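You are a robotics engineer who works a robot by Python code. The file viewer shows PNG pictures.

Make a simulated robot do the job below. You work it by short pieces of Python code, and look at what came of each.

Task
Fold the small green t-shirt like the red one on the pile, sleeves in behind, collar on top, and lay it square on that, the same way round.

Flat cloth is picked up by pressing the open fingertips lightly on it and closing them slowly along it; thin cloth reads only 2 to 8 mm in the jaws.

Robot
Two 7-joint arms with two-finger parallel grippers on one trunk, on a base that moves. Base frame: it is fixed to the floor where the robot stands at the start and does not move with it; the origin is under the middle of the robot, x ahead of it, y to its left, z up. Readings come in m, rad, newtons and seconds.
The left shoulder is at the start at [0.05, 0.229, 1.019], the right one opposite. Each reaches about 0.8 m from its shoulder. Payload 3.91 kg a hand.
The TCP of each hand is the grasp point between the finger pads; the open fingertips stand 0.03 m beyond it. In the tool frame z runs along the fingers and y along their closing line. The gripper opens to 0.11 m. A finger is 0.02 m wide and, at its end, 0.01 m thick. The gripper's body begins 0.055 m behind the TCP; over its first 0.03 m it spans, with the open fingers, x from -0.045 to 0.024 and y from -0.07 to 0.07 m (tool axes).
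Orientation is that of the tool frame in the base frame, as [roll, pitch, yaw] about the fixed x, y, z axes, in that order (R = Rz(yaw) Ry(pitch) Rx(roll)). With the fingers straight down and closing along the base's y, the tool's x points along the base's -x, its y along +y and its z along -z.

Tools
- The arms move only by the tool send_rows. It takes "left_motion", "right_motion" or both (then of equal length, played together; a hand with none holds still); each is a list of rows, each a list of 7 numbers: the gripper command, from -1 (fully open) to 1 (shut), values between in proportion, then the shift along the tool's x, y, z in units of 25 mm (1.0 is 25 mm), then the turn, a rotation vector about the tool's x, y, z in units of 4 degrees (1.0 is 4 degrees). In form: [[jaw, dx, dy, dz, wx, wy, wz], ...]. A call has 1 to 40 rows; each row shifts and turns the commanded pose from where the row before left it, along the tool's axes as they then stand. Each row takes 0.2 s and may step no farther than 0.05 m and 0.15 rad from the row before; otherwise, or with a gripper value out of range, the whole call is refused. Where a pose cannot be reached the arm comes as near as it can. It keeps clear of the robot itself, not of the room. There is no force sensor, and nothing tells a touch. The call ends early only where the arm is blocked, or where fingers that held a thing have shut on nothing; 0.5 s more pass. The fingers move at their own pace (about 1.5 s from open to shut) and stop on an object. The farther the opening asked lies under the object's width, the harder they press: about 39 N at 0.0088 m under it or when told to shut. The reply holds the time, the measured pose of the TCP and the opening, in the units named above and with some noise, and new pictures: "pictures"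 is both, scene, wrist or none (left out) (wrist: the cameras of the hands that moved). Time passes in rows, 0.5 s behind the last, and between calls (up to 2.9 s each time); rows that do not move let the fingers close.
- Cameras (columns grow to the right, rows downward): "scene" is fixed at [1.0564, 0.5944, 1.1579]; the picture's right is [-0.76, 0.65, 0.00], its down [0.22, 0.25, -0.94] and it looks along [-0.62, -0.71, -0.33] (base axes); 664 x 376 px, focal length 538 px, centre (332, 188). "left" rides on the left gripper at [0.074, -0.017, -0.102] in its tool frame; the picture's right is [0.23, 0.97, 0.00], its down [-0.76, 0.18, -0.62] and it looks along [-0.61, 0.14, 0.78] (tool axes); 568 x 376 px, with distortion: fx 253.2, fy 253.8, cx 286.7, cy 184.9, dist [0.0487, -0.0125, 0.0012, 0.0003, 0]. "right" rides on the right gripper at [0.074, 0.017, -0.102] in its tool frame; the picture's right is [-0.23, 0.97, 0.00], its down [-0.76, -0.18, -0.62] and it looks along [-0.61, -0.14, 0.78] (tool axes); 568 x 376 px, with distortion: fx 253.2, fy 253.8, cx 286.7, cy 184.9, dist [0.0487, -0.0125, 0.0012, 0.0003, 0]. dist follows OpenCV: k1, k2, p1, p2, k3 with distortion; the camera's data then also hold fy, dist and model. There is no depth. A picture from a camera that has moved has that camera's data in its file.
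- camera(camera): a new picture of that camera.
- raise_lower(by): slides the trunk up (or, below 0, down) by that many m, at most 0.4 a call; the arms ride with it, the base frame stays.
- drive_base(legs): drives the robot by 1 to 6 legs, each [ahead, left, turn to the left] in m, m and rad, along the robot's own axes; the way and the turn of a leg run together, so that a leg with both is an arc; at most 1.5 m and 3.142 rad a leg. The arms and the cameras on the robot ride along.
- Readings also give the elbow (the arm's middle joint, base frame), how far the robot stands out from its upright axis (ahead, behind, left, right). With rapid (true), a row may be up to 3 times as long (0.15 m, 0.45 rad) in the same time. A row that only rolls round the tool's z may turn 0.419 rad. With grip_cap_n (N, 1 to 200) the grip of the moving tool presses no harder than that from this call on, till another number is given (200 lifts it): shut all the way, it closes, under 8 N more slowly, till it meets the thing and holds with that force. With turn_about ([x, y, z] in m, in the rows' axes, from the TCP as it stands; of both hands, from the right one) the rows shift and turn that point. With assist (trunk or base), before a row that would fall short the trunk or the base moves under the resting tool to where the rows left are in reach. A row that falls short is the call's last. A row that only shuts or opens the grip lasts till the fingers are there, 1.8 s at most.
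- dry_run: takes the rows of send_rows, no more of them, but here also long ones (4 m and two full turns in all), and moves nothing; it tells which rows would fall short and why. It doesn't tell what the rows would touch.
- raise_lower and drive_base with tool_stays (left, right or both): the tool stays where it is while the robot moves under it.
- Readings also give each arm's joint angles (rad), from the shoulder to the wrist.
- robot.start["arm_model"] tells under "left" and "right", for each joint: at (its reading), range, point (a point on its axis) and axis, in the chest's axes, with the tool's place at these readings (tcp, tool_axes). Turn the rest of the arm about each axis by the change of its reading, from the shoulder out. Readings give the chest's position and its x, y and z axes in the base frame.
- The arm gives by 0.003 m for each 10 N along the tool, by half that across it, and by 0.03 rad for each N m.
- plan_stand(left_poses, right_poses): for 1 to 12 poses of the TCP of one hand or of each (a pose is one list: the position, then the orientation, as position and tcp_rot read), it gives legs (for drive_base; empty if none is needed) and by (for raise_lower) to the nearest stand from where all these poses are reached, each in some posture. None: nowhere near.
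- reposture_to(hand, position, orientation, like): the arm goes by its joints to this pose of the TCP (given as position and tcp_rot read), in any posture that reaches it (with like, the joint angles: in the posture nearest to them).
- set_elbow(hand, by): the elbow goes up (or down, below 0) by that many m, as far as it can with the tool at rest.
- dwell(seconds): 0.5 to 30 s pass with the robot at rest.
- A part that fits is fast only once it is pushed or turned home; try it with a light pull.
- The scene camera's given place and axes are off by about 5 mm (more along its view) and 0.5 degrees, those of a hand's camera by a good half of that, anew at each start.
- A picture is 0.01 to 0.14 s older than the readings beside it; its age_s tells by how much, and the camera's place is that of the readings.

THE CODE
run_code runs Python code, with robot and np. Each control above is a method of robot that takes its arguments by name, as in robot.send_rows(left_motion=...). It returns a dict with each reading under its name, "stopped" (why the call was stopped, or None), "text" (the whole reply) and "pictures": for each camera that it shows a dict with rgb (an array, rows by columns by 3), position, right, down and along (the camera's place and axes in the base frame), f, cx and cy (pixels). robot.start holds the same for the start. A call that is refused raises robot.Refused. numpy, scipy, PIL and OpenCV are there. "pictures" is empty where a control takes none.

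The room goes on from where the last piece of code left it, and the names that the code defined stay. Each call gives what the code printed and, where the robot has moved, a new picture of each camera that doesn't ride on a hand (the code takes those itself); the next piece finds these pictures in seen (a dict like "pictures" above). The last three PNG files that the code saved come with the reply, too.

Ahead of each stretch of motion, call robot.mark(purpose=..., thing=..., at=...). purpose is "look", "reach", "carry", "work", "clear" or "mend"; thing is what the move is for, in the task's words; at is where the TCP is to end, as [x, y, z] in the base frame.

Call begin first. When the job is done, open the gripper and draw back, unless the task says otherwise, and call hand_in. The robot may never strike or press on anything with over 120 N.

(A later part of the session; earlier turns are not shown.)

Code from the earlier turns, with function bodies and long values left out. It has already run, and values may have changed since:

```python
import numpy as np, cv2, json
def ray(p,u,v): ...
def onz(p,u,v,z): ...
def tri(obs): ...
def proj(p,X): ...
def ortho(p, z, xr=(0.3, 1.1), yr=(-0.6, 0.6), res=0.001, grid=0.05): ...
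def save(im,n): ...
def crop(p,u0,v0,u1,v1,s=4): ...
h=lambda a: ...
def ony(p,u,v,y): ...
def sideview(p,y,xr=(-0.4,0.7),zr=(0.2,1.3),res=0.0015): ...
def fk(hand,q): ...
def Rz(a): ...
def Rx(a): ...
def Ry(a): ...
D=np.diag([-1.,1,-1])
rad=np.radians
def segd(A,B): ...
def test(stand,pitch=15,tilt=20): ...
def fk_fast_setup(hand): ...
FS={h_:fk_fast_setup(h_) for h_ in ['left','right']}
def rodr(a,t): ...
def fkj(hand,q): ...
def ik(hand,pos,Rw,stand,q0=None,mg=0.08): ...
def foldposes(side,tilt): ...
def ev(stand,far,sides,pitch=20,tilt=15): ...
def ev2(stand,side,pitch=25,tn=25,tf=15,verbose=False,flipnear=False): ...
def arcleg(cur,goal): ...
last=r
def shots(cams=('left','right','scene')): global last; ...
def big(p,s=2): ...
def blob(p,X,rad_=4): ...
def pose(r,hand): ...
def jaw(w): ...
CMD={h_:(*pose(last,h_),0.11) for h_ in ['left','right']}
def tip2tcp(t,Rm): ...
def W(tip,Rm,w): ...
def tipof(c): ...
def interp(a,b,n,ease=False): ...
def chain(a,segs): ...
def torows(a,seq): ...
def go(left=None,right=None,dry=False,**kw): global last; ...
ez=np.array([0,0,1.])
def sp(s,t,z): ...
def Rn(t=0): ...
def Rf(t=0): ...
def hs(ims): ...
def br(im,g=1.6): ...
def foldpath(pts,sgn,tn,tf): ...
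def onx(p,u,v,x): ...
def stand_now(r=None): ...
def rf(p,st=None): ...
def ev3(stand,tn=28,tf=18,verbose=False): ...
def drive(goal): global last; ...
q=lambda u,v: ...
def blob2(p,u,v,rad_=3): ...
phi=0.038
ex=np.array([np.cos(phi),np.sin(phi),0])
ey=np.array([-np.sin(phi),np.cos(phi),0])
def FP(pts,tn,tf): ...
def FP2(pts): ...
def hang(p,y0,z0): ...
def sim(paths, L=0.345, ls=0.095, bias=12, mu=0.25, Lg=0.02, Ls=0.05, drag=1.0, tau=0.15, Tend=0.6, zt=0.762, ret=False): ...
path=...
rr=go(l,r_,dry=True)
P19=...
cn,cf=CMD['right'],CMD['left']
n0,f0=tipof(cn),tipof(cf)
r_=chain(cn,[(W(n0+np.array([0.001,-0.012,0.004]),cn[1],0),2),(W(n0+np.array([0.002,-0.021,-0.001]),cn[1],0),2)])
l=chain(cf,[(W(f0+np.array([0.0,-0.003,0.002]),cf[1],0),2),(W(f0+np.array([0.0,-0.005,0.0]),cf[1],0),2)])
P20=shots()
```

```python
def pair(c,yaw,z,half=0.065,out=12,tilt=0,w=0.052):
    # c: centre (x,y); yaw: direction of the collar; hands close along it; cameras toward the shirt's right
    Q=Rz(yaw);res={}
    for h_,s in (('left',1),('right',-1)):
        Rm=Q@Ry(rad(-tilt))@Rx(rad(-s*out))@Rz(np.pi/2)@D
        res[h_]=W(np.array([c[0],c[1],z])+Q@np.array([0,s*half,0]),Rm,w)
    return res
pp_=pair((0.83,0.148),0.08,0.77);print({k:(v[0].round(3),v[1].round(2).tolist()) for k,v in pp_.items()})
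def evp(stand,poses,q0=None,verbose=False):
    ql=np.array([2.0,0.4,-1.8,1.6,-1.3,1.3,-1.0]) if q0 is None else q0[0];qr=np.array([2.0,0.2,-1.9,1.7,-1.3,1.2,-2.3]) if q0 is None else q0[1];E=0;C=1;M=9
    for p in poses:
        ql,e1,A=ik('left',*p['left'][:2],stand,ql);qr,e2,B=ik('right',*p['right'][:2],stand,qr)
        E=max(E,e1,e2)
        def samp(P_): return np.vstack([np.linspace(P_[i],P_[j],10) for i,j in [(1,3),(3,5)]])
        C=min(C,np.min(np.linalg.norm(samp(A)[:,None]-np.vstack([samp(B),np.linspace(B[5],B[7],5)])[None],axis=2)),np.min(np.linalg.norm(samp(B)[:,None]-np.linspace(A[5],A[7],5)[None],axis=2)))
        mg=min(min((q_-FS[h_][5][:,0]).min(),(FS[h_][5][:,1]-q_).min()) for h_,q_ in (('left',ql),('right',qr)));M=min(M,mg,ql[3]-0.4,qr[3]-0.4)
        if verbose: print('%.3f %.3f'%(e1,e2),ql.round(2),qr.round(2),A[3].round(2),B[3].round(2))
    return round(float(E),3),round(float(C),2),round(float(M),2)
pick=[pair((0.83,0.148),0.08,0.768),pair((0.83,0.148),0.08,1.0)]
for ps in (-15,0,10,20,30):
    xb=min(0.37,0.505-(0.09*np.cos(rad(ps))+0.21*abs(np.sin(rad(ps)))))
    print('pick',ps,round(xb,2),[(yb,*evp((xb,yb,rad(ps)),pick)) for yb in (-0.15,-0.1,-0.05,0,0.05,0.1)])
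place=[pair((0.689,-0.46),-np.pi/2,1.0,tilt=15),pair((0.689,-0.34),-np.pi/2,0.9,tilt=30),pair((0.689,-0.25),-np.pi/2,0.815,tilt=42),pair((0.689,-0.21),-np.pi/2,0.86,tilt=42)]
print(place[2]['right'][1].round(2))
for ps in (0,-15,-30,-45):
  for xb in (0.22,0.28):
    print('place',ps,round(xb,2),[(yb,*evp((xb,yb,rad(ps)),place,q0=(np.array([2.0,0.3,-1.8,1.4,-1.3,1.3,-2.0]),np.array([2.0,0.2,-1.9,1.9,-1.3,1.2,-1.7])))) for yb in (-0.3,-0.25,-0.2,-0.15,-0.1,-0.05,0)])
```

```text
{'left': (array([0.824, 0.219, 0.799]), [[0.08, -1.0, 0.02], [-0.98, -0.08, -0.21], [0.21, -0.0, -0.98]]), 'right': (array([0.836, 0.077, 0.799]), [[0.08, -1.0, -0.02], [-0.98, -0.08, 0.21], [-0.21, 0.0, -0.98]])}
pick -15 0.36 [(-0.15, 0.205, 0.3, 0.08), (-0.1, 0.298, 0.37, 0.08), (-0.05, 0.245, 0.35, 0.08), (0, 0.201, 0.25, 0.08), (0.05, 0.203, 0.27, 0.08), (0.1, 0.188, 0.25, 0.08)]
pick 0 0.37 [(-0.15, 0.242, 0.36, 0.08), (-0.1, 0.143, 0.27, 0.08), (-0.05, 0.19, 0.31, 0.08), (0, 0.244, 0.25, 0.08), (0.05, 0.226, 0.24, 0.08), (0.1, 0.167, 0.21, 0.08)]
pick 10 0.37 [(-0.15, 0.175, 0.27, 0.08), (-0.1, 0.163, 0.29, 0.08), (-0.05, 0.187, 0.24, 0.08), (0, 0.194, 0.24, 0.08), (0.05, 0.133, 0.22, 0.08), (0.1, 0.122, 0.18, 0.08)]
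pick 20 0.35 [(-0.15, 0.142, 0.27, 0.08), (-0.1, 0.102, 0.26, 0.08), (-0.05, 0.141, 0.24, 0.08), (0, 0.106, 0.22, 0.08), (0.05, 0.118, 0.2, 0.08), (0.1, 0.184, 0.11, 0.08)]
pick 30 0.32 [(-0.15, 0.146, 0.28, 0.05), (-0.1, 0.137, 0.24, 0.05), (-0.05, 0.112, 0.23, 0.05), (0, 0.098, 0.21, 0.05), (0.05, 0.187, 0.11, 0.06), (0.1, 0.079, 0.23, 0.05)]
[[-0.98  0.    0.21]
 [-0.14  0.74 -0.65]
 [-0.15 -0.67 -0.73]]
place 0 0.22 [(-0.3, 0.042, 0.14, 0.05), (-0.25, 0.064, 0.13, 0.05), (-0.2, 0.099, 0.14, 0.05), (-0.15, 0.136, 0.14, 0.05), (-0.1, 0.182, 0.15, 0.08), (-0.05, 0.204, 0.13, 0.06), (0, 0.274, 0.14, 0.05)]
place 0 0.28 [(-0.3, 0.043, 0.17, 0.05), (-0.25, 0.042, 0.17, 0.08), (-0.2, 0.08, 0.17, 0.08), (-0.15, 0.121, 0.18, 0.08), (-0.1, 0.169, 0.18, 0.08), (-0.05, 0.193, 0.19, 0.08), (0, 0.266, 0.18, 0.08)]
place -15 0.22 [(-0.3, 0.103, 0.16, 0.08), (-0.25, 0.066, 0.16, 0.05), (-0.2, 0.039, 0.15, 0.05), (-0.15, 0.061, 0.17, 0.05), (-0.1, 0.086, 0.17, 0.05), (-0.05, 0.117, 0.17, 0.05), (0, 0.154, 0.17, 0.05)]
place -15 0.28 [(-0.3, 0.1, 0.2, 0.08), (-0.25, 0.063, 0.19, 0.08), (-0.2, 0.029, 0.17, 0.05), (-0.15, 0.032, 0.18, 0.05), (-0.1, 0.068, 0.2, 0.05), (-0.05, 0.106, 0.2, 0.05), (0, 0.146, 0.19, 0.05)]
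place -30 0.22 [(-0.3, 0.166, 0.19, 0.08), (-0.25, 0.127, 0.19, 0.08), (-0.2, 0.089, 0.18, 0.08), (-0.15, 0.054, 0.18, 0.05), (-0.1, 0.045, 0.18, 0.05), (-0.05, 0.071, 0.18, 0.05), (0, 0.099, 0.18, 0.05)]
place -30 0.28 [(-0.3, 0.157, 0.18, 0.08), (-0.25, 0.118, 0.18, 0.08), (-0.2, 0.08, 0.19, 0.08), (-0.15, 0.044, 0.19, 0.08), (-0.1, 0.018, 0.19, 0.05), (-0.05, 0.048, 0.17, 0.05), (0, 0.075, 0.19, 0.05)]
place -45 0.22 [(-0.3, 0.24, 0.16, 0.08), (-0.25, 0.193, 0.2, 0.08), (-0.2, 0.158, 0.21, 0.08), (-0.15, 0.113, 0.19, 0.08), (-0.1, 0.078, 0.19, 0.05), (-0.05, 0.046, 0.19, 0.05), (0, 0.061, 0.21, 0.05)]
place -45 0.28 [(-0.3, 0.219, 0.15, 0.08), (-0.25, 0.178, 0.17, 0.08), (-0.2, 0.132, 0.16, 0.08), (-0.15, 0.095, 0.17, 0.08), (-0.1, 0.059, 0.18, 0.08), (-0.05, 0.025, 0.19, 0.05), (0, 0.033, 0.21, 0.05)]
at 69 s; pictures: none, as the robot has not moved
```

```python
def pair(c,yaw,z,half=0.065,outL=15,outR=27,tilt=0,w=0.052):
    Q=Rz(yaw);res={}
    for h_,s,o in (('left',1,outL),('right',-1,outR)):
        Rm=Q@Ry(rad(-tilt))@Rx(rad(-s*o))@Rz(s*np.pi/2)@D
        res[h_]=W(np.array([c[0],c[1],z])+Q@np.array([0,s*half,0]),Rm,w)
    return res
def camgap(p):
    a=p['left'][0]+p['left'][1]@np.array([0.074,-0.017,-0.102]);b=p['right'][0]+p['right'][1]@np.array([0.074,0.017,-0.102]);return np.linalg.norm(a-b)
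pick=[pair((0.83,0.148),0.08,0.768),pair((0.83,0.148),0.08,1.0)]
print('cam gap',camgap(pick[0]))
q0=(np.array([2.0,0.4,-1.8,1.6,-1.3,1.3,-0.6]),np.array([2.0,0.2,-1.9,1.7,-1.3,1.2,-0.5]))
for ps in (-30,-15,0,10):
  for xb in (0.3,0.35):
    if xb+0.09*np.cos(rad(ps))+0.21*abs(np.sin(rad(ps)))>0.505: continue
    print('pick',ps,round(xb,2),[(yb,*evp((xb,yb,rad(ps)),pick,q0)) for yb in (-0.1,-0.05,0,0.055,0.1)])
place=[pair((0.689,-0.46),-np.pi/2,1.0,tilt=15),pair((0.689,-0.34),-np.pi/2,0.9,tilt=28),pair((0.689,-0.25),-np.pi/2,0.815,tilt=35),pair((0.689,-0.215),-np.pi/2,0.86,tilt=35)]
q1=(np.array([2.0,0.3,-1.8,1.4,-1.3,1.3,-2.0]),np.array([2.0,0.2,-1.9,1.9,-1.3,1.2,1.3]))
for ps in (0,-15,-30,-45):
  for xb in (0.25,0.29,0.33):
    if xb+0.09*np.cos(rad(ps))+0.21*abs(np.sin(rad(ps)))>0.51: continue
    print('place',ps,round(xb,2),[(yb,*v) for yb in (-0.35,-0.3,-0.275,-0.25,-0.225,-0.2,-0.175,-0.15,-0.125,-0.1,-0.05,0) for v in [evp((xb,yb,rad(ps)),place,q1)] if v[0]<0.035])
```

```text
cam gap 0.08679738103498727
pick -30 0.3 [(-0.1, 0.205, 0.36, 0.08), (-0.05, 0.167, 0.37, 0.08), (0, 0.128, 0.34, 0.08), (0.055, 0.081, 0.31, 0.08), (0.1, 0.058, 0.29, 0.08)]
pick -15 0.3 [(-0.1, 0.098, 0.3, 0.08), (-0.05, 0.054, 0.3, 0.08), (0, 0.043, 0.27, 0.05), (0.055, 0.0, 0.26, 0.05), (0.1, 0.0, 0.26, 0.22)]
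pick -15 0.35 [(-0.1, 0.067, 0.31, 0.08), (-0.05, 0.024, 0.27, 0.08), (0, 0.0, 0.26, 0.16), (0.055, 0.0, 0.26, 0.34), (0.1, 0.0, 0.26, 0.42)]
pick 0 0.3 [(-0.1, 0.005, 0.26, 0.05), (-0.05, 0.0, 0.26, 0.29), (0, 0.0, 0.26, 0.37), (0.055, 0.0, 0.26, 0.41), (0.1, 0.0, 0.26, 0.44)]
pick 0 0.35 [(-0.1, 0.0, 0.26, 0.25), (-0.05, 0.0, 0.26, 0.33), (0, 0.0, 0.26, 0.39), (0.055, 0.0, 0.26, 0.44), (0.1, 0.0, 0.26, 0.48)]
pick 10 0.3 [(-0.1, 0.0, 0.26, 0.28), (-0.05, 0.0, 0.26, 0.32), (0, 0.0, 0.26, 0.36), (0.055, 0.0, 0.26, 0.39), (0.1, 0.0, 0.26, 0.41)]
pick 10 0.35 [(-0.1, 0.0, 0.26, 0.31), (-0.05, 0.0, 0.26, 0.36), (0, 0.0, 0.26, 0.4), (0.055, 0.0, 0.26, 0.44), (0.1, 0.0, 0.26, 0.47)]
place 0 0.25 [(-0.3, 0.026, 0.16, 0.05)]
place 0 0.29 [(-0.3, 0.025, 0.16, 0.05)]
place 0 0.33 [(-0.275, 0.019, 0.16, 0.08), (-0.25, 0.025, 0.15, 0.08)]
place -15 0.25 [(-0.25, 0.034, 0.18, 0.05), (-0.225, 0.021, 0.17, 0.05), (-0.2, 0.028, 0.17, 0.05)]
place -15 0.29 [(-0.225, 0.021, 0.17, 0.08), (-0.2, 0.007, 0.16, 0.05), (-0.175, 0.02, 0.18, 0.05), (-0.15, 0.033, 0.2, 0.05)]
place -15 0.33 [(-0.225, 0.028, 0.15, 0.08), (-0.2, 0.012, 0.15, 0.08), (-0.175, 0.003, 0.16, 0.08), (-0.15, 0.034, 0.18, 0.05)]
place -30 0.25 [(-0.175, 0.03, 0.18, 0.08), (-0.15, 0.012, 0.18, 0.05), (-0.125, 0.023, 0.19, 0.05)]
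place -30 0.29 [(-0.175, 0.029, 0.16, 0.08), (-0.15, 0.011, 0.16, 0.08), (-0.125, 0.005, 0.17, 0.05), (-0.1, 0.018, 0.19, 0.05)]
place -45 0.25 [(-0.1, 0.026, 0.17, 0.08), (-0.05, 0.021, 0.2, 0.05)]
place -45 0.29 [(-0.1, 0.018, 0.15, 0.08), (-0.05, 0.004, 0.18, 0.05), (0, 0.034, 0.23, 0.05)]
at 69 s; pictures: none, as the robot has not moved
```

```python
cn,cf=CMD['right'],CMD['left'];n0,f0=tipof(cn),tipof(cf)
hv=pair((0.83,0.148),0.08,0.95,half=0.085)
l=chain(cf,[(W(f0-0.008*ey+0.005*ez,cf[1],0.028),3),(W(f0-0.025*ey+0.045*ez-0.01*ex,cf[1],0.035),3)])
r_=chain(cn,[(W(n0-0.008*ey+0.007*ez,cn[1],0.028),3),(W(n0-0.035*ey+0.045*ez,cn[1],0.035),3)])
def bez(a,b,ctrl,n):
    out=interp(a,b,n,True);res=[]
    for i,o in enumerate(out):
        s=(i+1)/n;s=0.5*s+0.5*(0.5-0.5*np.cos(np.pi*s))
        res.append(W((1-s)**2*tipof(a)+2*s*(1-s)*np.array(ctrl)+s*s*tipof(b),o[1],o[2]))
    return res
l+=bez(l[-1],hv['left'],(0.97,0.17,0.95),16);r_+=bez(r_[-1],hv['right'],(0.68,0.0,0.95),16)
def check(l,r_):
    st=stand_now();ql=np.array(last['left_joint angles']);qr=np.array(last['right_joint angles']);o=[];cg=[]
    for a,b in zip(l,r_):
        ql,e1,A=ik('left',a[0],a[1],st,ql);qr,e2,B=ik('right',b[0],b[1],st,qr);o.append(segd(A,B));cg.append(camgap({'left':a,'right':b}))
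    print('arm gap',np.round(o,2),'cam gap',np.round(cg,2));return min(o),min(cg)
def maxstep(h_,s):
    R_=np.array(torows(CMD[h_],s));return (np.linalg.norm(R_[:,1:4],axis=1).max()*0.025).round(3),(np.linalg.norm(R_[:,4:],axis=1).max()*rad(4)).round(3)
print(maxstep('left',l),maxstep('right',r_))
a,b=check(l,r_)
rr=go(l,r_,dry=True)
if 'every row is in reach' in rr['text'] and a>0.15 and b>0.1:
    robot.mark(purpose='reach',thing='middle of the green t-shirt',at=[float(v) for v in hv['right'][0]])
    r=go(l,r_)
    P21=shots()
    save(br(np.hstack([big(P21['left'],1.5),big(P21['right'],1.5)]),1.3),'w.png')
    kw=dict(xr=(0.58,1.1),yr=(-0.02,0.32),res=0.0006,grid=0.02)
    save(br(hs([ortho(P21['left'],0.772,**kw),ortho(P21['right'],0.772,**kw)]),1.3),'o.png')
```

```text
(np.float64(0.023), np.float64(0.147)) (np.float64(0.02), np.float64(0.123))
arm gap [0.28 0.28 0.28 0.28 0.28 0.28 0.28 0.29 0.29 0.3  0.3  0.3  0.29 0.28
 0.26 0.24 0.22 0.21 0.2  0.19 0.19 0.19] cam gap [0.34 0.34 0.34 0.34 0.34 0.33 0.33 0.33 0.32 0.31 0.3  0.28 0.27 0.24
 0.22 0.19 0.17 0.14 0.13 0.12 0.12 0.13]
every row is in reach
left tip [0.8228 0.2305 0.9495] err mm [-0.6 -2.3 -0.5] rot err [ 0.    -0.006  0.003] open 0.0508 q [ 2.29  1.24 -1.94  1.93 -1.12  1.56 -0.52]
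right tip [0.8366 0.0621 0.9509] err mm [-0.2 -1.3  0.9] rot err [ 0.005  0.002 -0.004] open 0.0508 q [ 2.02 -0.01 -1.86  1.11 -0.65  1.24 -0.95]
t 74.1 stopped None chest [0.3543, 0.0545, 1.0187]
at 74 s; pictures: scene, w.png, o.png
```

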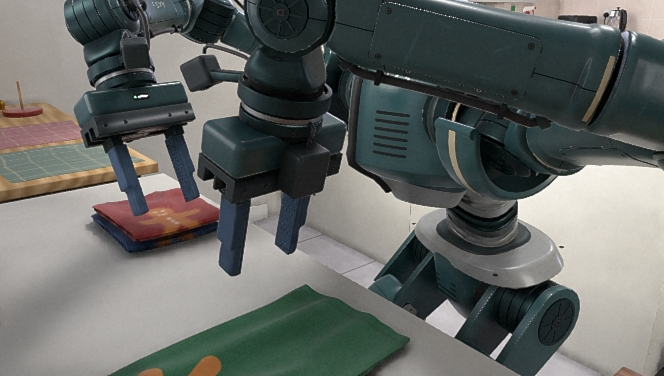

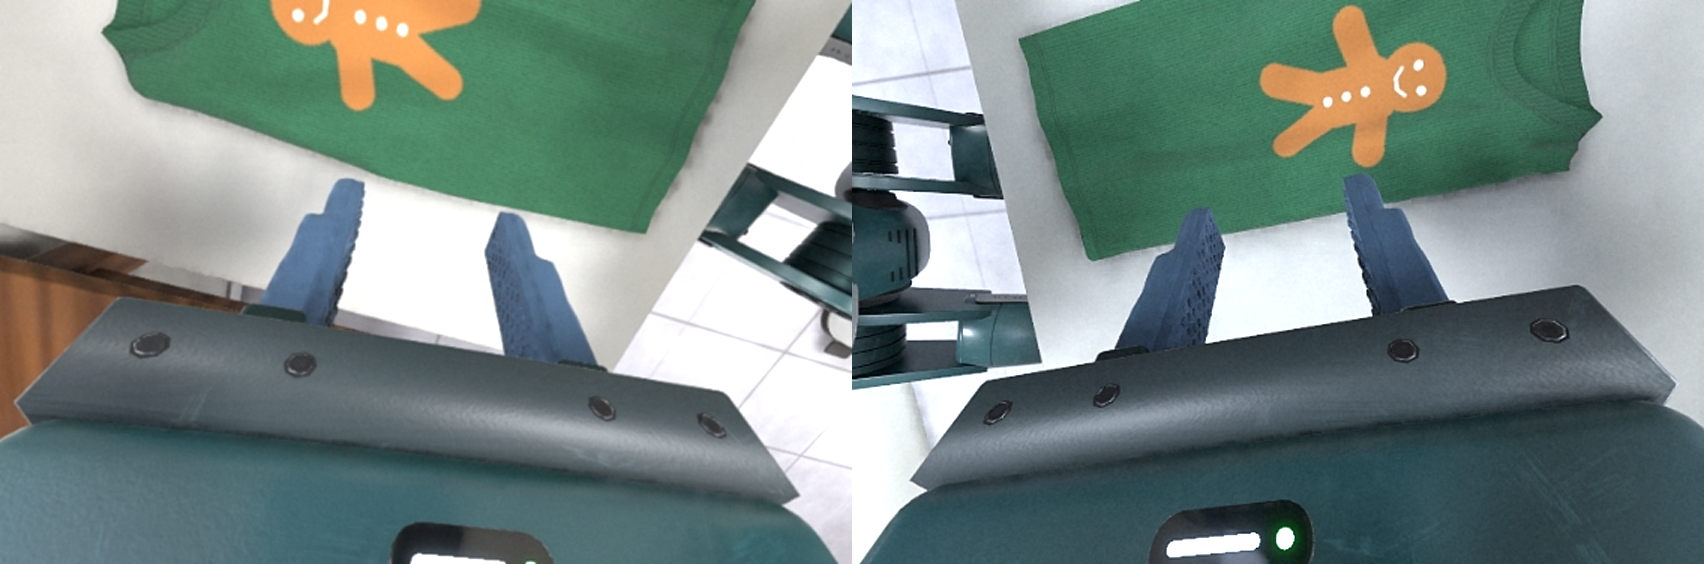

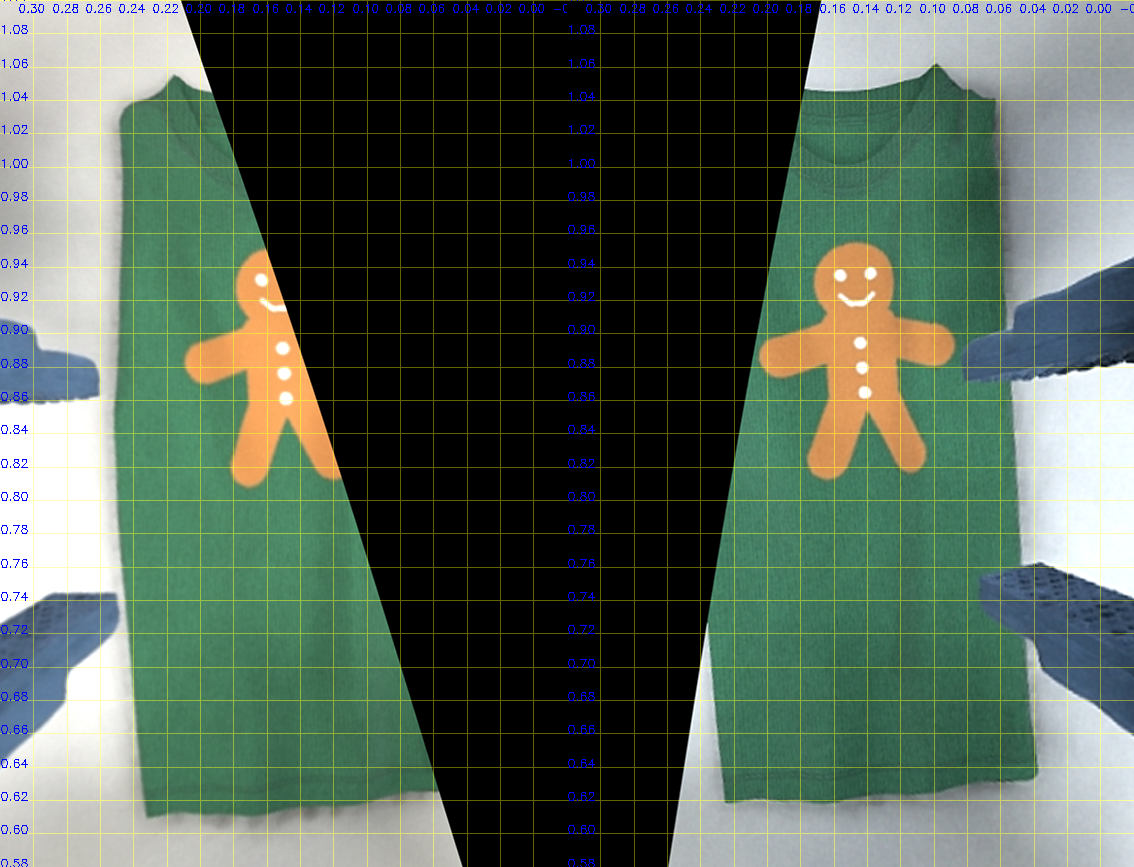

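```python
YAW=0.055;CM=np.array([0.826,0.151]);HALF=0.066
def pr(z,w=0.052,dzR=0.0005,**k):
    p=pair(CM,YAW,z,half=HALF,w=w,**k)
    a=p['right'];p['right']=(a[0]+np.array([0.0,0,dzR]),a[1],a[2]);return p
g1=pr(0.785);g2=pr(0.7665)
print({k:tipof(v).round(4) for k,v in g2.items()})
l=chain(CMD['left'],[(g1['left'],6),(g2['left'],4)]);r_=chain(CMD['right'],[(g1['right'],6),(g2['right'],4)])
a,b=check(l,r_)
rr=go(l,r_,dry=True)
if 'every row is in reach' in rr['text']:
    robot.mark(purpose='reach',thing='middle of the green t-shirt',at=[float(v) for v in g2['right'][0]])
    r=go(l,r_)
    P22=shots()
    save(br(np.hstack([big(P22['left'],1.5),big(P22['right'],1.5)]),1.3),'w.png')
```

```text
{'left': array([0.8224, 0.2169, 0.7665]), 'right': array([0.8296, 0.0851, 0.767 ])}
arm gap [0.19 0.18 0.17 0.17 0.16 0.15 0.15 0.15 0.15 0.15] cam gap [0.12 0.11 0.11 0.1  0.1  0.09 0.09 0.09 0.09 0.09]
every row is in reach
left tip [0.8229 0.2146 0.7681] err mm [ 0.4 -2.5  1.6] rot err [ 0.004 -0.003  0.009] open 0.0508 q [ 1.98  1.24 -2.17  2.03 -1.41  1.1  -0.53]
right tip [0.8291 0.0847 0.7683] err mm [-0.7 -0.5  1.3] rot err [ 0.003 -0.001 -0.006] open 0.0508 q [ 1.76 -0.07 -2.04  1.22 -0.8   0.87 -0.94]
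t 76.6 stopped None chest [0.354, 0.0544, 1.0167]
at 77 s; pictures: scene, w.png
```

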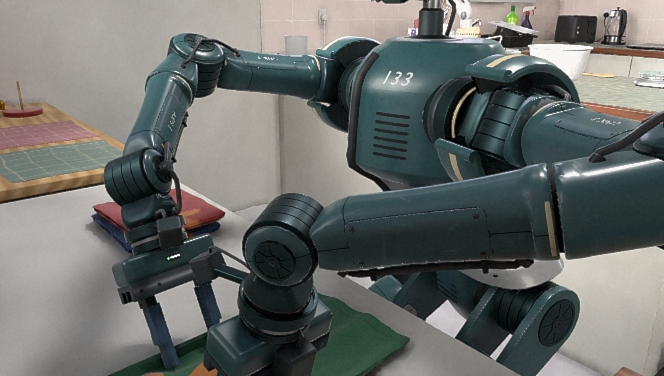

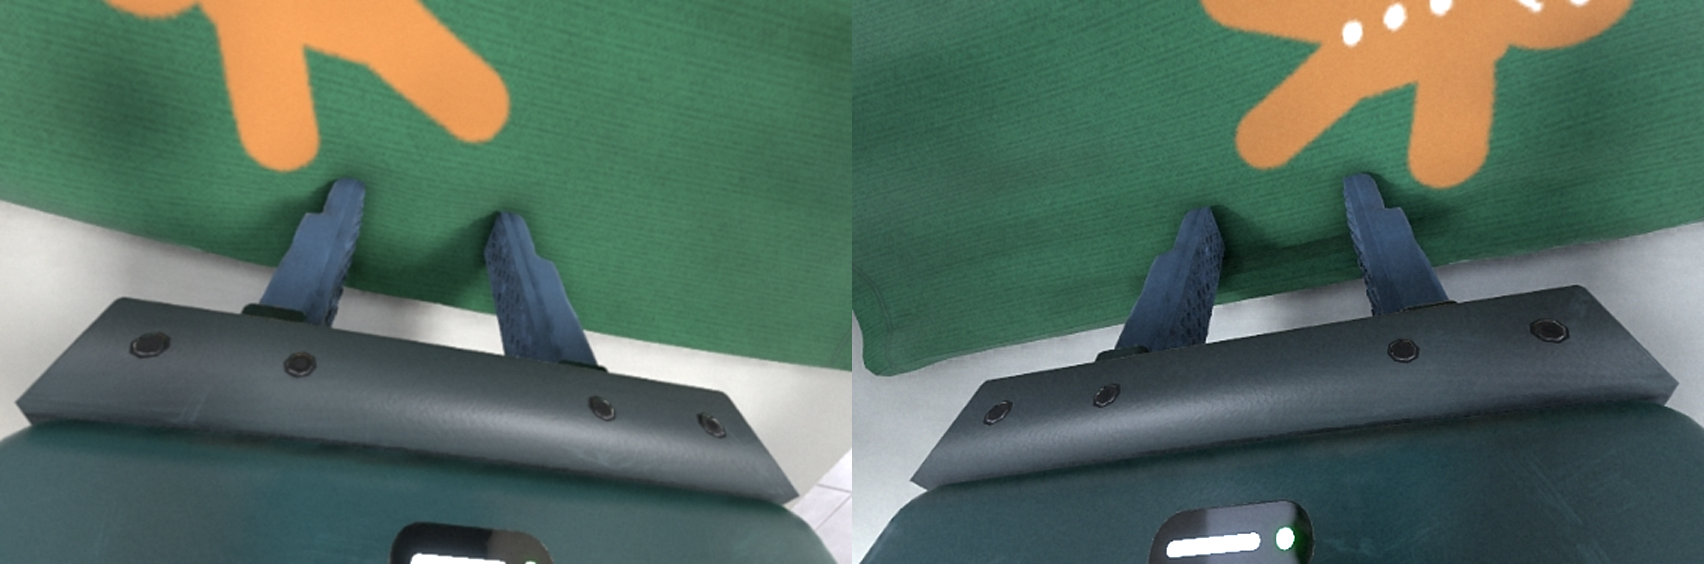

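```python
g3=pr(0.7650);g4=pr(0.7652,w=0.0)
l=chain(CMD['left'],[(g3['left'],1),(g4['left'],9),(g4['left'],1)]);r_=chain(CMD['right'],[(g3['right'],1),(g4['right'],9),(g4['right'],1)])
r=go(l,r_)
P23=shots()
save(br(np.hstack([big(P23['left'],1.5),big(P23['right'],1.5)]),1.3),'w.png')
```

```text
left tip [0.8233 0.2145 0.7679] err mm [ 0.7 -2.5  2.7] rot err [ 0.    -0.008  0.008] open 0.008 q [ 1.97  1.24 -2.16  2.03 -1.42  1.1  -0.54]
right tip [0.829  0.0843 0.7682] err mm [-0.8 -0.9  2.5] rot err [ 0.005 -0.003 -0.005] open 0.008 q [ 1.76 -0.07 -2.04  1.22 -0.8   0.87 -0.94]
t 85.6 stopped None chest [0.3537, 0.0544, 1.0166]
at 86 s; pictures: scene, w.png
```

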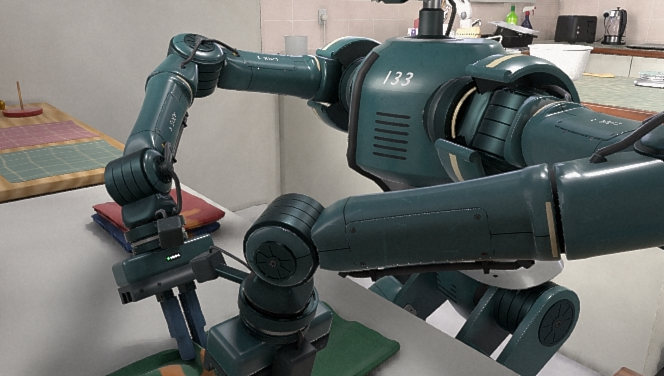

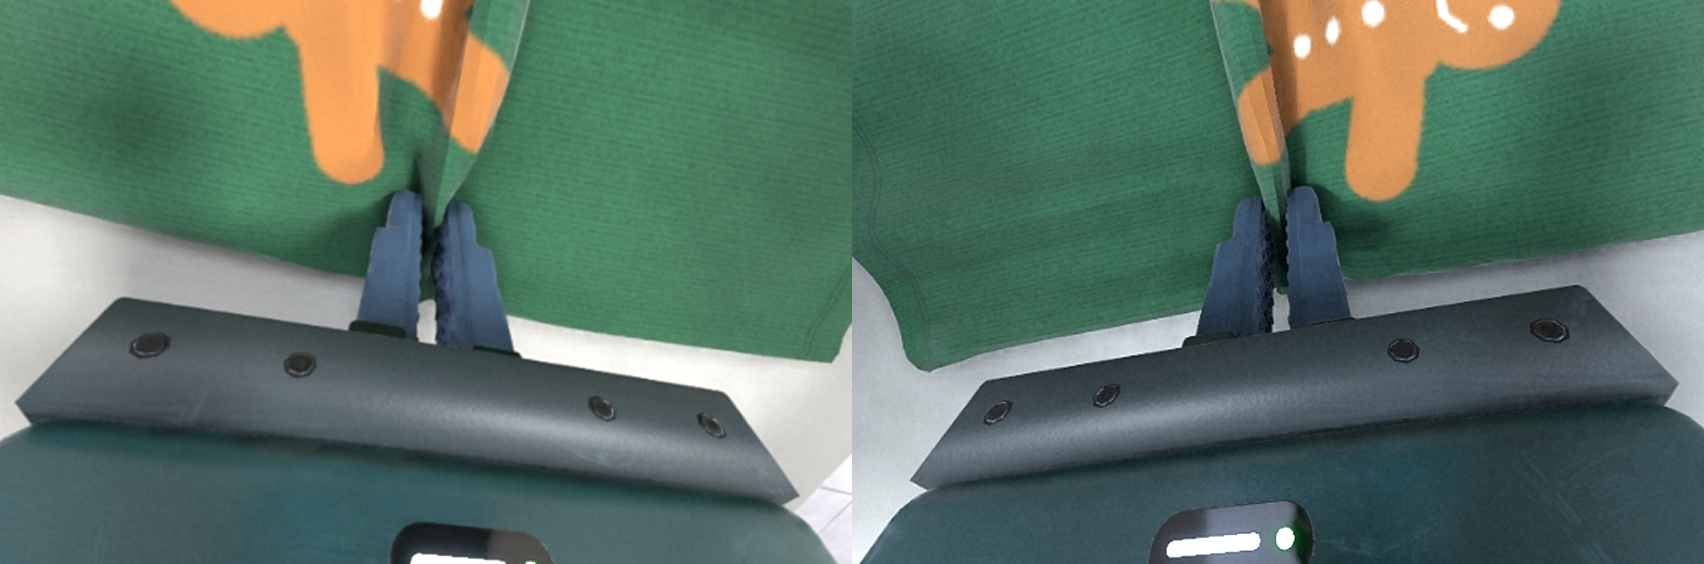

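```python
g=pr(1.02,w=0.0)
l=interp(CMD['left'],g['left'],14,True);r_=interp(CMD['right'],g['right'],14,True)
rr=go(l,r_,dry=True)
if 'every row is in reach' in rr['text']:
    robot.mark(purpose='work',thing='cross fold of the green t-shirt',at=[float(v) for v in g['right'][0]])
    r=go(l,r_)
    P24=shots()
    save(br(np.hstack([big(P24['left'],1.5),big(P24['right'],1.5)]),1.3),'w.png')
    save(br(big(P24['scene']),1.4),'s.png')
```

```text
every row is in reach
left tip [0.8209 0.2148 1.0197] err mm [-1.6 -2.2 -0.3] rot err [ 0.    -0.005  0.006] open 0.0073 q [ 2.38  1.12 -1.87  1.8  -1.    1.68 -0.51]
right tip [0.8286 0.0842 1.0218] err mm [-1.  -1.1  1.3] rot err [ 0.006  0.003 -0.004] open 0.008 q [ 2.13 -0.08 -1.8   0.98 -0.6   1.36 -0.89]
t 88.9 stopped None chest [0.3542, 0.0543, 1.0193]
at 89 s; pictures: scene, w.png, s.png
```

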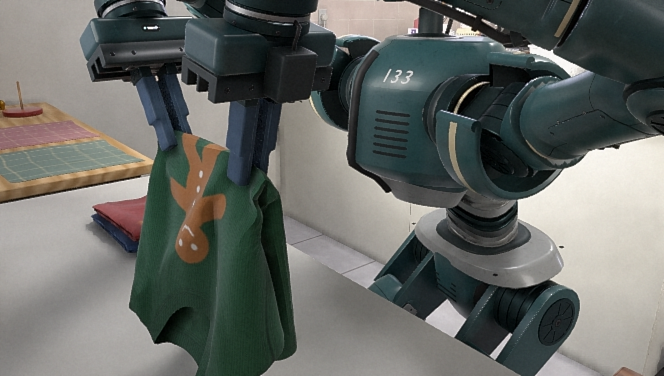

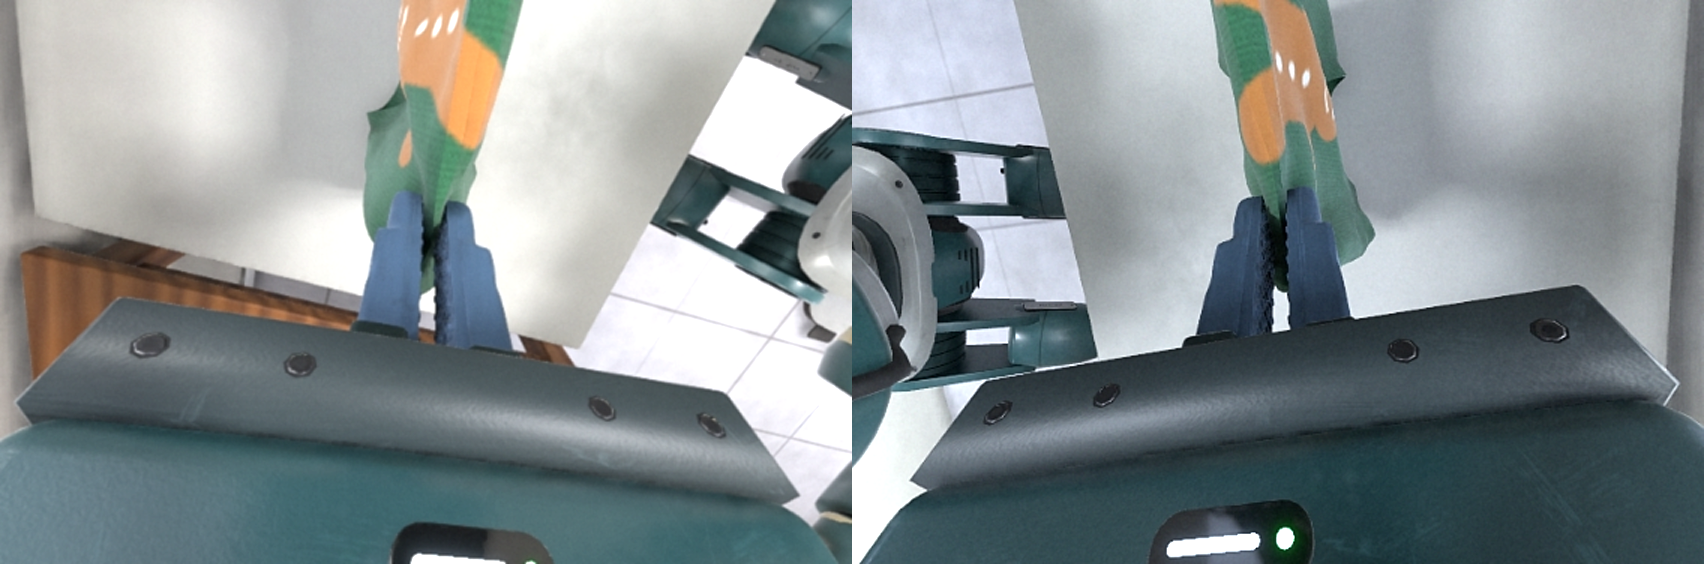

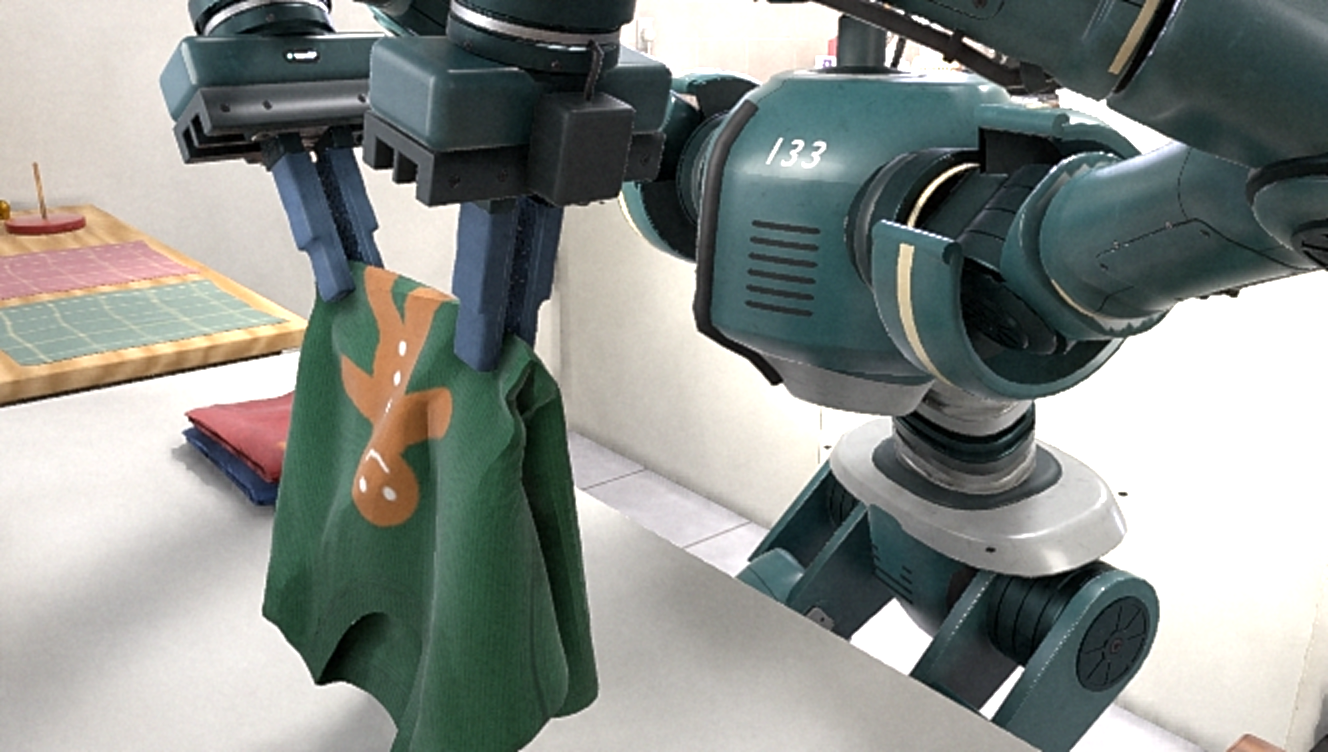

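```python
p=P24['scene'];st=stand_now()
def onplane(p,u,v,X,n):
    o,d=ray(p,u,v);return o+d*((X-o)@n)/(d@n)
n_=Rz(st[2])@np.array([0,1,0]);c_=np.array([st[0],st[1],1.0])
for u,v in [(348,160),(351,100),(362,72),(388,191)]:
    X=onplane(p,u,v,c_,n_);print('chest',(Rz(-st[2])@(X-np.array([st[0],st[1],0]))).round(3))
print('neck R',tri([(p,158,341),(P24['right'],*q(1345,75))]))
print('sh R',tri([(p,131,306),(P24['right'],*q(1372,245))]))
print('hem L',[ony(p,297,349,y).round(3) for y in (0.22,0.24)],'sh L',[ony(p,283,352,y).round(3) for y in (0.22,0.24)])
def PP(y,z,tl,tr,oL=15,oR=25,x=0.689,w=0.0,yaw=-np.pi/2):
    a=pair((x,y),yaw,z,half=HALF,outL=oL,outR=oR,tilt=tl,w=w);b=pair((x,y),yaw,z,half=HALF,outL=oL,outR=oR,tilt=tr,w=w)
    return {'left':a['left'],'right':b['right']}
def chestgap(stand,pts):
    Q=(Rz(-stand[2])@(pts-np.array([stand[0],stand[1],0])).T).T
    d=np.maximum(np.abs(Q-np.array([0.0,0,0.995]))-np.array([0.135,0.12,0.125]),0);return np.linalg.norm(d,axis=1).min()
def evp2(stand,poses,verbose=False):
    ql,qr=q1;E=0;C=1;G=1;M=9
    for p in poses:
        ql,e1,A=ik('left',*p['left'][:2],stand,ql,mg=0.04);qr,e2,B=ik('right',*p['right'][:2],stand,qr,mg=0.04)
        E=max(E,e1,e2);G=min(G,chestgap(stand,np.vstack([np.linspace(B[3],B[5],8),np.linspace(B[5],B[7],5)])))
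        def samp(P_): return np.vstack([np.linspace(P_[i],P_[j],10) for i,j in [(1,3),(3,5)]])
        C=min(C,np.min(np.linalg.norm(samp(A)[:,None]-np.vstack([samp(B),np.linspace(B[5],B[7],5)])[None],axis=2)))
        M=min(M,qr[1]+0.40,ql[3]-0.4)
        if verbose: print('%.3f %.3f'%(e1,e2),ql.round(2),qr.round(2),A[3].round(2),B[3].round(2))
    return tuple(round(float(v),3) for v in (E,C,G,M))
place=[PP(-0.475,1.0,25,20,12,25),PP(-0.35,0.9,32,26,12,25),PP(-0.248,0.812,38,30,12,25),PP(-0.225,0.86,38,28,12,25)]
print(camgap(place[0]),camgap(place[2]))
for ps in (-5,-15,-25,-35,-45):
  for xb in (0.25,0.28,0.31):
    if xb+0.09*np.cos(rad(ps))+0.21*abs(np.sin(rad(ps)))>0.51: continue
    print(ps,xb,[(round(float(yb),2),*v) for yb in np.arange(-0.34,0.0,0.02) for v in [evp2((xb,yb,rad(ps)),place)] if v[0]<0.002])
```

```text
chest [ 0.171 -0.     0.926]
chest [0.167 0.    1.018]
chest [0.149 0.    1.058]
chest [0.097 0.    0.864]
neck R (array([0.88733166, 0.17012698, 0.85777789]), array([0.0143, 0.0143]))
sh R (array([0.88264873, 0.04204758, 0.83024307]), array([0.001, 0.001]))
hem L [array([0.781, 0.22 , 0.822]), array([0.795, 0.24 , 0.84 ])] sh L [array([0.798, 0.22 , 0.827]), array([0.812, 0.24 , 0.844])]
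0.07702501270208031 0.0786347449471123
-5 0.25 [(-0.3, 0.001, 0.169, 0.14, 0.039)]
-5 0.28 [(-0.28, 0.0, 0.169, 0.108, 0.039), (-0.26, 0.0, 0.18, 0.105, 0.039)]
-5 0.31 [(-0.28, 0.0, 0.155, 0.079, 0.039), (-0.26, 0.0, 0.168, 0.075, 0.039), (-0.24, 0.0, 0.181, 0.075, 0.042), (-0.22, 0.0, 0.194, 0.076, 0.099)]
-15 0.25 [(-0.24, 0.0, 0.181, 0.119, 0.039), (-0.22, 0.001, 0.193, 0.119, 0.039)]
-15 0.28 [(-0.24, 0.0, 0.167, 0.089, 0.039), (-0.22, 0.0, 0.181, 0.089, 0.039), (-0.2, 0.0, 0.195, 0.089, 0.074)]
-15 0.31 [(-0.24, 0.001, 0.151, 0.06, 0.039), (-0.22, 0.0, 0.165, 0.059, 0.039), (-0.2, 0.0, 0.18, 0.06, 0.047), (-0.18, 0.0, 0.196, 0.065, 0.109), (-0.16, 0.0, 0.212, 0.07, 0.05)]
-25 0.25 [(-0.2, 0.0, 0.177, 0.107, 0.039), (-0.18, 0.0, 0.191, 0.107, 0.039), (-0.16, 0.001, 0.206, 0.109, 0.05)]
-25 0.28 [(-0.2, 0.0, 0.161, 0.077, 0.039), (-0.18, 0.0, 0.176, 0.077, 0.039), (-0.16, 0.0, 0.192, 0.08, 0.074), (-0.14, 0.0, 0.209, 0.088, 0.122)]
-25 0.31 [(-0.2, 0.001, 0.144, 0.047, 0.039), (-0.18, 0.0, 0.159, 0.047, 0.039), (-0.16, 0.0, 0.177, 0.052, 0.062), (-0.14, 0.0, 0.195, 0.061, 0.127), (-0.12, 0.0, 0.213, 0.069, 0.177)]
-35 0.25 [(-0.14, 0.0, 0.186, 0.101, 0.039), (-0.12, 0.0, 0.202, 0.106, 0.057)]
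-35 0.28 [(-0.14, 0.0, 0.17, 0.072, 0.039), (-0.12, 0.0, 0.188, 0.078, 0.073), (-0.1, 0.0, 0.206, 0.088, 0.136), (-0.08, 0.001, 0.225, 0.099, 0.05)]
-35 0.31 [(-0.16, 0.0, 0.14, 0.041, 0.039), (-0.14, 0.0, 0.159, 0.042, 0.039), (-0.12, 0.0, 0.178, 0.052, 0.079), (-0.1, 0.0, 0.197, 0.063, 0.145), (-0.08, 0.0, 0.216, 0.075, 0.213), (-0.06, 0.001, 0.236, 0.086, 0.05)]
-45 0.25 [(-0.1, 0.0, 0.179, 0.101, 0.039), (-0.08, 0.0, 0.197, 0.108, 0.039), (-0.06, 0.0, 0.215, 0.117, 0.084)]
-45 0.28 [(-0.1, 0.0, 0.167, 0.073, 0.039), (-0.08, 0.0, 0.186, 0.081, 0.063), (-0.06, 0.0, 0.206, 0.092, 0.121), (-0.04, 0.0, 0.225, 0.106, 0.156)]
at 89 s; pictures: none, as the robot has not moved
```

```python
place=[PP(-0.49,0.985,25,20,12,25),PP(-0.35,0.9,32,26,12,25),PP(-0.248,0.812,38,30,12,25),PP(-0.225,0.86,38,28,12,25)]
for s_ in [(0.275,-0.05,rad(-45)),(0.275,-0.06,rad(-45)),(0.27,-0.07,rad(-43))]: print(s_,evp2(s_,place))
robot.mark(purpose='carry',thing='small green t-shirt',at=[0.72,-0.22,1.05])
r=drive((0.275,-0.06,rad(-45)))
P25=shots()
save(br(np.hstack([big(P25['left'],1.5),big(P25['right'],1.5)]),1.3),'w.png')
print(evp2(stand_now(),place,True))
```

```text
(0.275, -0.05, np.float64(-0.7853981633974483)) (0.0, 0.217, 0.103, 0.117)
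(0.275, -0.06, np.float64(-0.7853981633974483)) (0.0, 0.207, 0.096, 0.117)
(0.27, -0.07, np.float64(-0.7504915783575618)) (0.0, 0.207, 0.098, 0.11)
[-0.010642067587941974, -0.1401757932606844, -0.510436495786087]
left [ 0.7701 -0.1328  1.049 ] [-2.4 -1.4 -0.9] [-0.003 -0.005  0.007]
right [ 0.7033 -0.2708  1.0472] [-1.6 -1.   0.5] [ 0.007  0.    -0.004]
91.6 None (0.2784, -0.0551, np.float64(-0.7808726674923201), 1.0191) [0.2785, -0.0526, -0.778]
0.000 0.000 [ 1.88  0.11 -1.69  0.59 -1.    1.43 -1.91] [ 2.16  0.45 -1.84  1.66 -1.53  1.24  0.36] [ 0.7  -0.13  1.11] [ 0.24 -0.51  1.17]
0.000 0.000 [ 1.84  0.8  -1.76  1.6  -1.14  1.03 -1.7 ] [ 2.15  0.13 -1.9   1.92 -1.73  1.25  0.94] [0.78 0.06 1.08] [ 0.32 -0.45  1.18]
0.000 0.000 [ 1.69  1.19 -1.84  1.94 -1.24  0.79 -1.86] [ 2.05 -0.26 -1.97  1.88 -1.84  1.32  1.3 ] [0.77 0.18 1.03] [ 0.41 -0.37  1.15]
0.000 0.000 [ 1.79  1.28 -1.79  1.99 -1.19  0.92 -1.85] [ 2.12 -0.24 -1.83  1.86 -1.72  1.37  1.24] [0.76 0.2  1.04] [ 0.4  -0.37  1.17]
(0.0, 0.212, 0.097, 0.139)
at 92 s; pictures: scene, w.png
```

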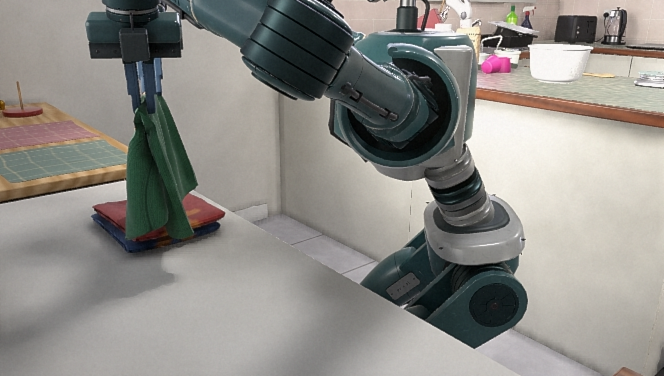

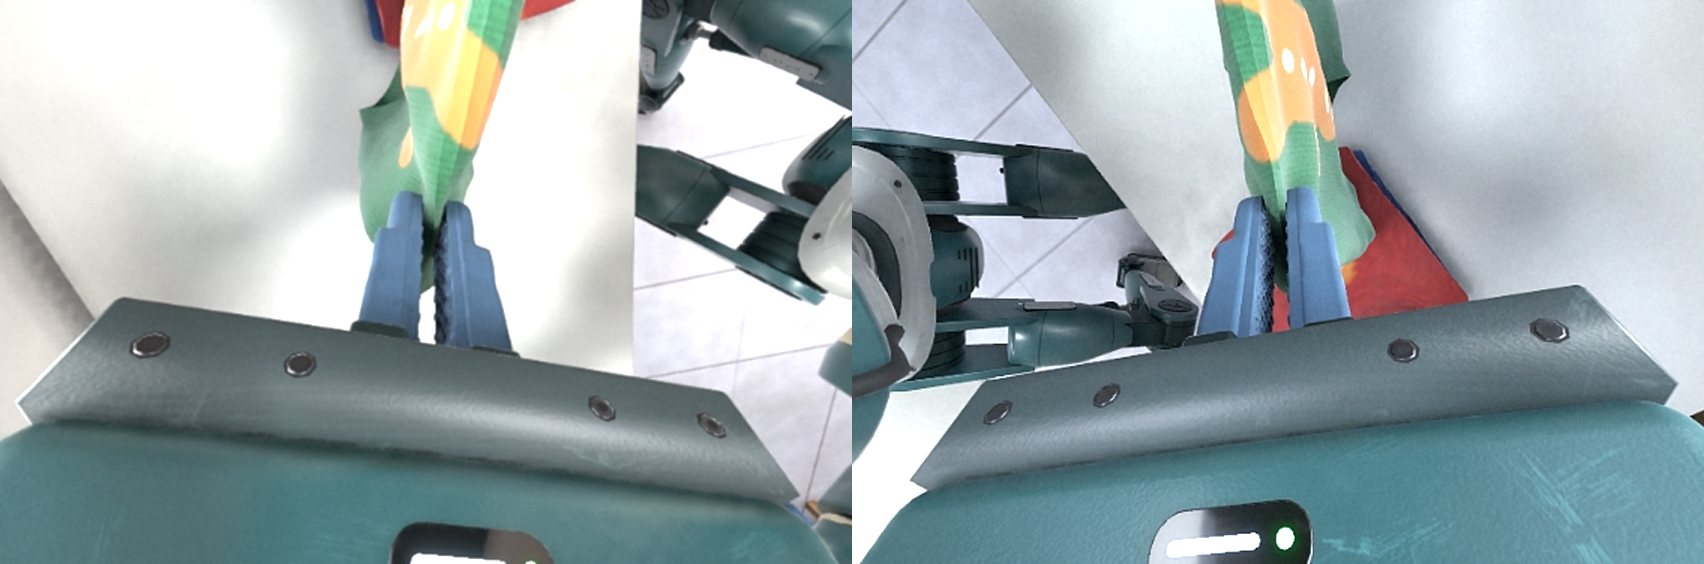

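```python
a,b=tipof(CMD['left']),tipof(CMD['right']);c0=(a+b)/2;y0=np.arctan2((a-b)[1],(a-b)[0])-np.pi/2;print(c0,y0)
XC=0.692
def lerp(a,b,s): return a+(b-a)*s
seq=[];N=16
for i in range(1,N+1):
    s=i/N;s=0.5*s+0.5*(0.5-0.5*np.cos(np.pi*s))
    seq.append(PP(lerp(c0[1],-0.488,s),1.02-0.025*s**5,25*s,20*s,lerp(15,12,s),lerp(27,25,s),x=lerp(c0[0],XC,s),yaw=lerp(y0,-np.pi/2,s)))
l=[p['left'] for p in seq];r_=[p['right'] for p in seq]
print(maxstep('left',l),maxstep('right',r_));check(l,r_)
lay=[PP(-0.43,0.965,27,22,12,25,x=XC),PP(-0.372,0.928,30,24,12,25,x=XC),PP(-0.322,0.882,33,26,12,25,x=XC),PP(-0.283,0.845,36,28,12,25,x=XC),PP(-0.26,0.824,38,30,12,25,x=XC),PP(-0.25,0.815,39,31,12,25,x=XC)]
rr=go(l+[p['left'] for p in lay],r_+[p['right'] for p in lay],dry=True)
if 'every row is in reach' in rr['text']:
    robot.mark(purpose='carry',thing='small green t-shirt',at=[float(v) for v in r_[-1][0]])
    r=go(l,r_)
    P26=shots()
    save(br(np.hstack([big(P26['left'],1.5),big(P26['right'],1.5)]),1.2),'w.png')
    save(br(crop(P26['scene'],30,60,280,280,5),1.4),'s.png')
```

```text
[ 0.73796046 -0.1991497   1.02025   ] -0.45091099988095884
(np.float64(0.028), np.float64(0.095)) (np.float64(0.018), np.float64(0.094))
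arm gap [0.15 0.15 0.15 0.15 0.15 0.15 0.15 0.15 0.15 0.15 0.15 0.15 0.15 0.15
 0.15 0.15] cam gap [0.09 0.09 0.09 0.09 0.09 0.08 0.08 0.08 0.08 0.08 0.08 0.08 0.08 0.08
 0.08 0.08]
every row is in reach
left tip [ 0.7584 -0.4899  0.9956] err mm [ 0.3 -1.8  0.6] rot err [-0.004 -0.001  0.008] open 0.007 q [ 1.88  0.09 -1.63  0.54 -1.04  1.47 -1.91]
right tip [ 0.6228 -0.4883  0.9945] err mm [-3.1 -0.4 -0.4] rot err [ 0.005  0.001 -0.004] open 0.0077 q [ 2.47  0.3  -2.25  1.65 -1.18  0.94  0.26]
t 97.1 stopped None chest [0.2781, -0.0553, 1.019]
at 98 s; pictures: scene, w.png, s.png
```

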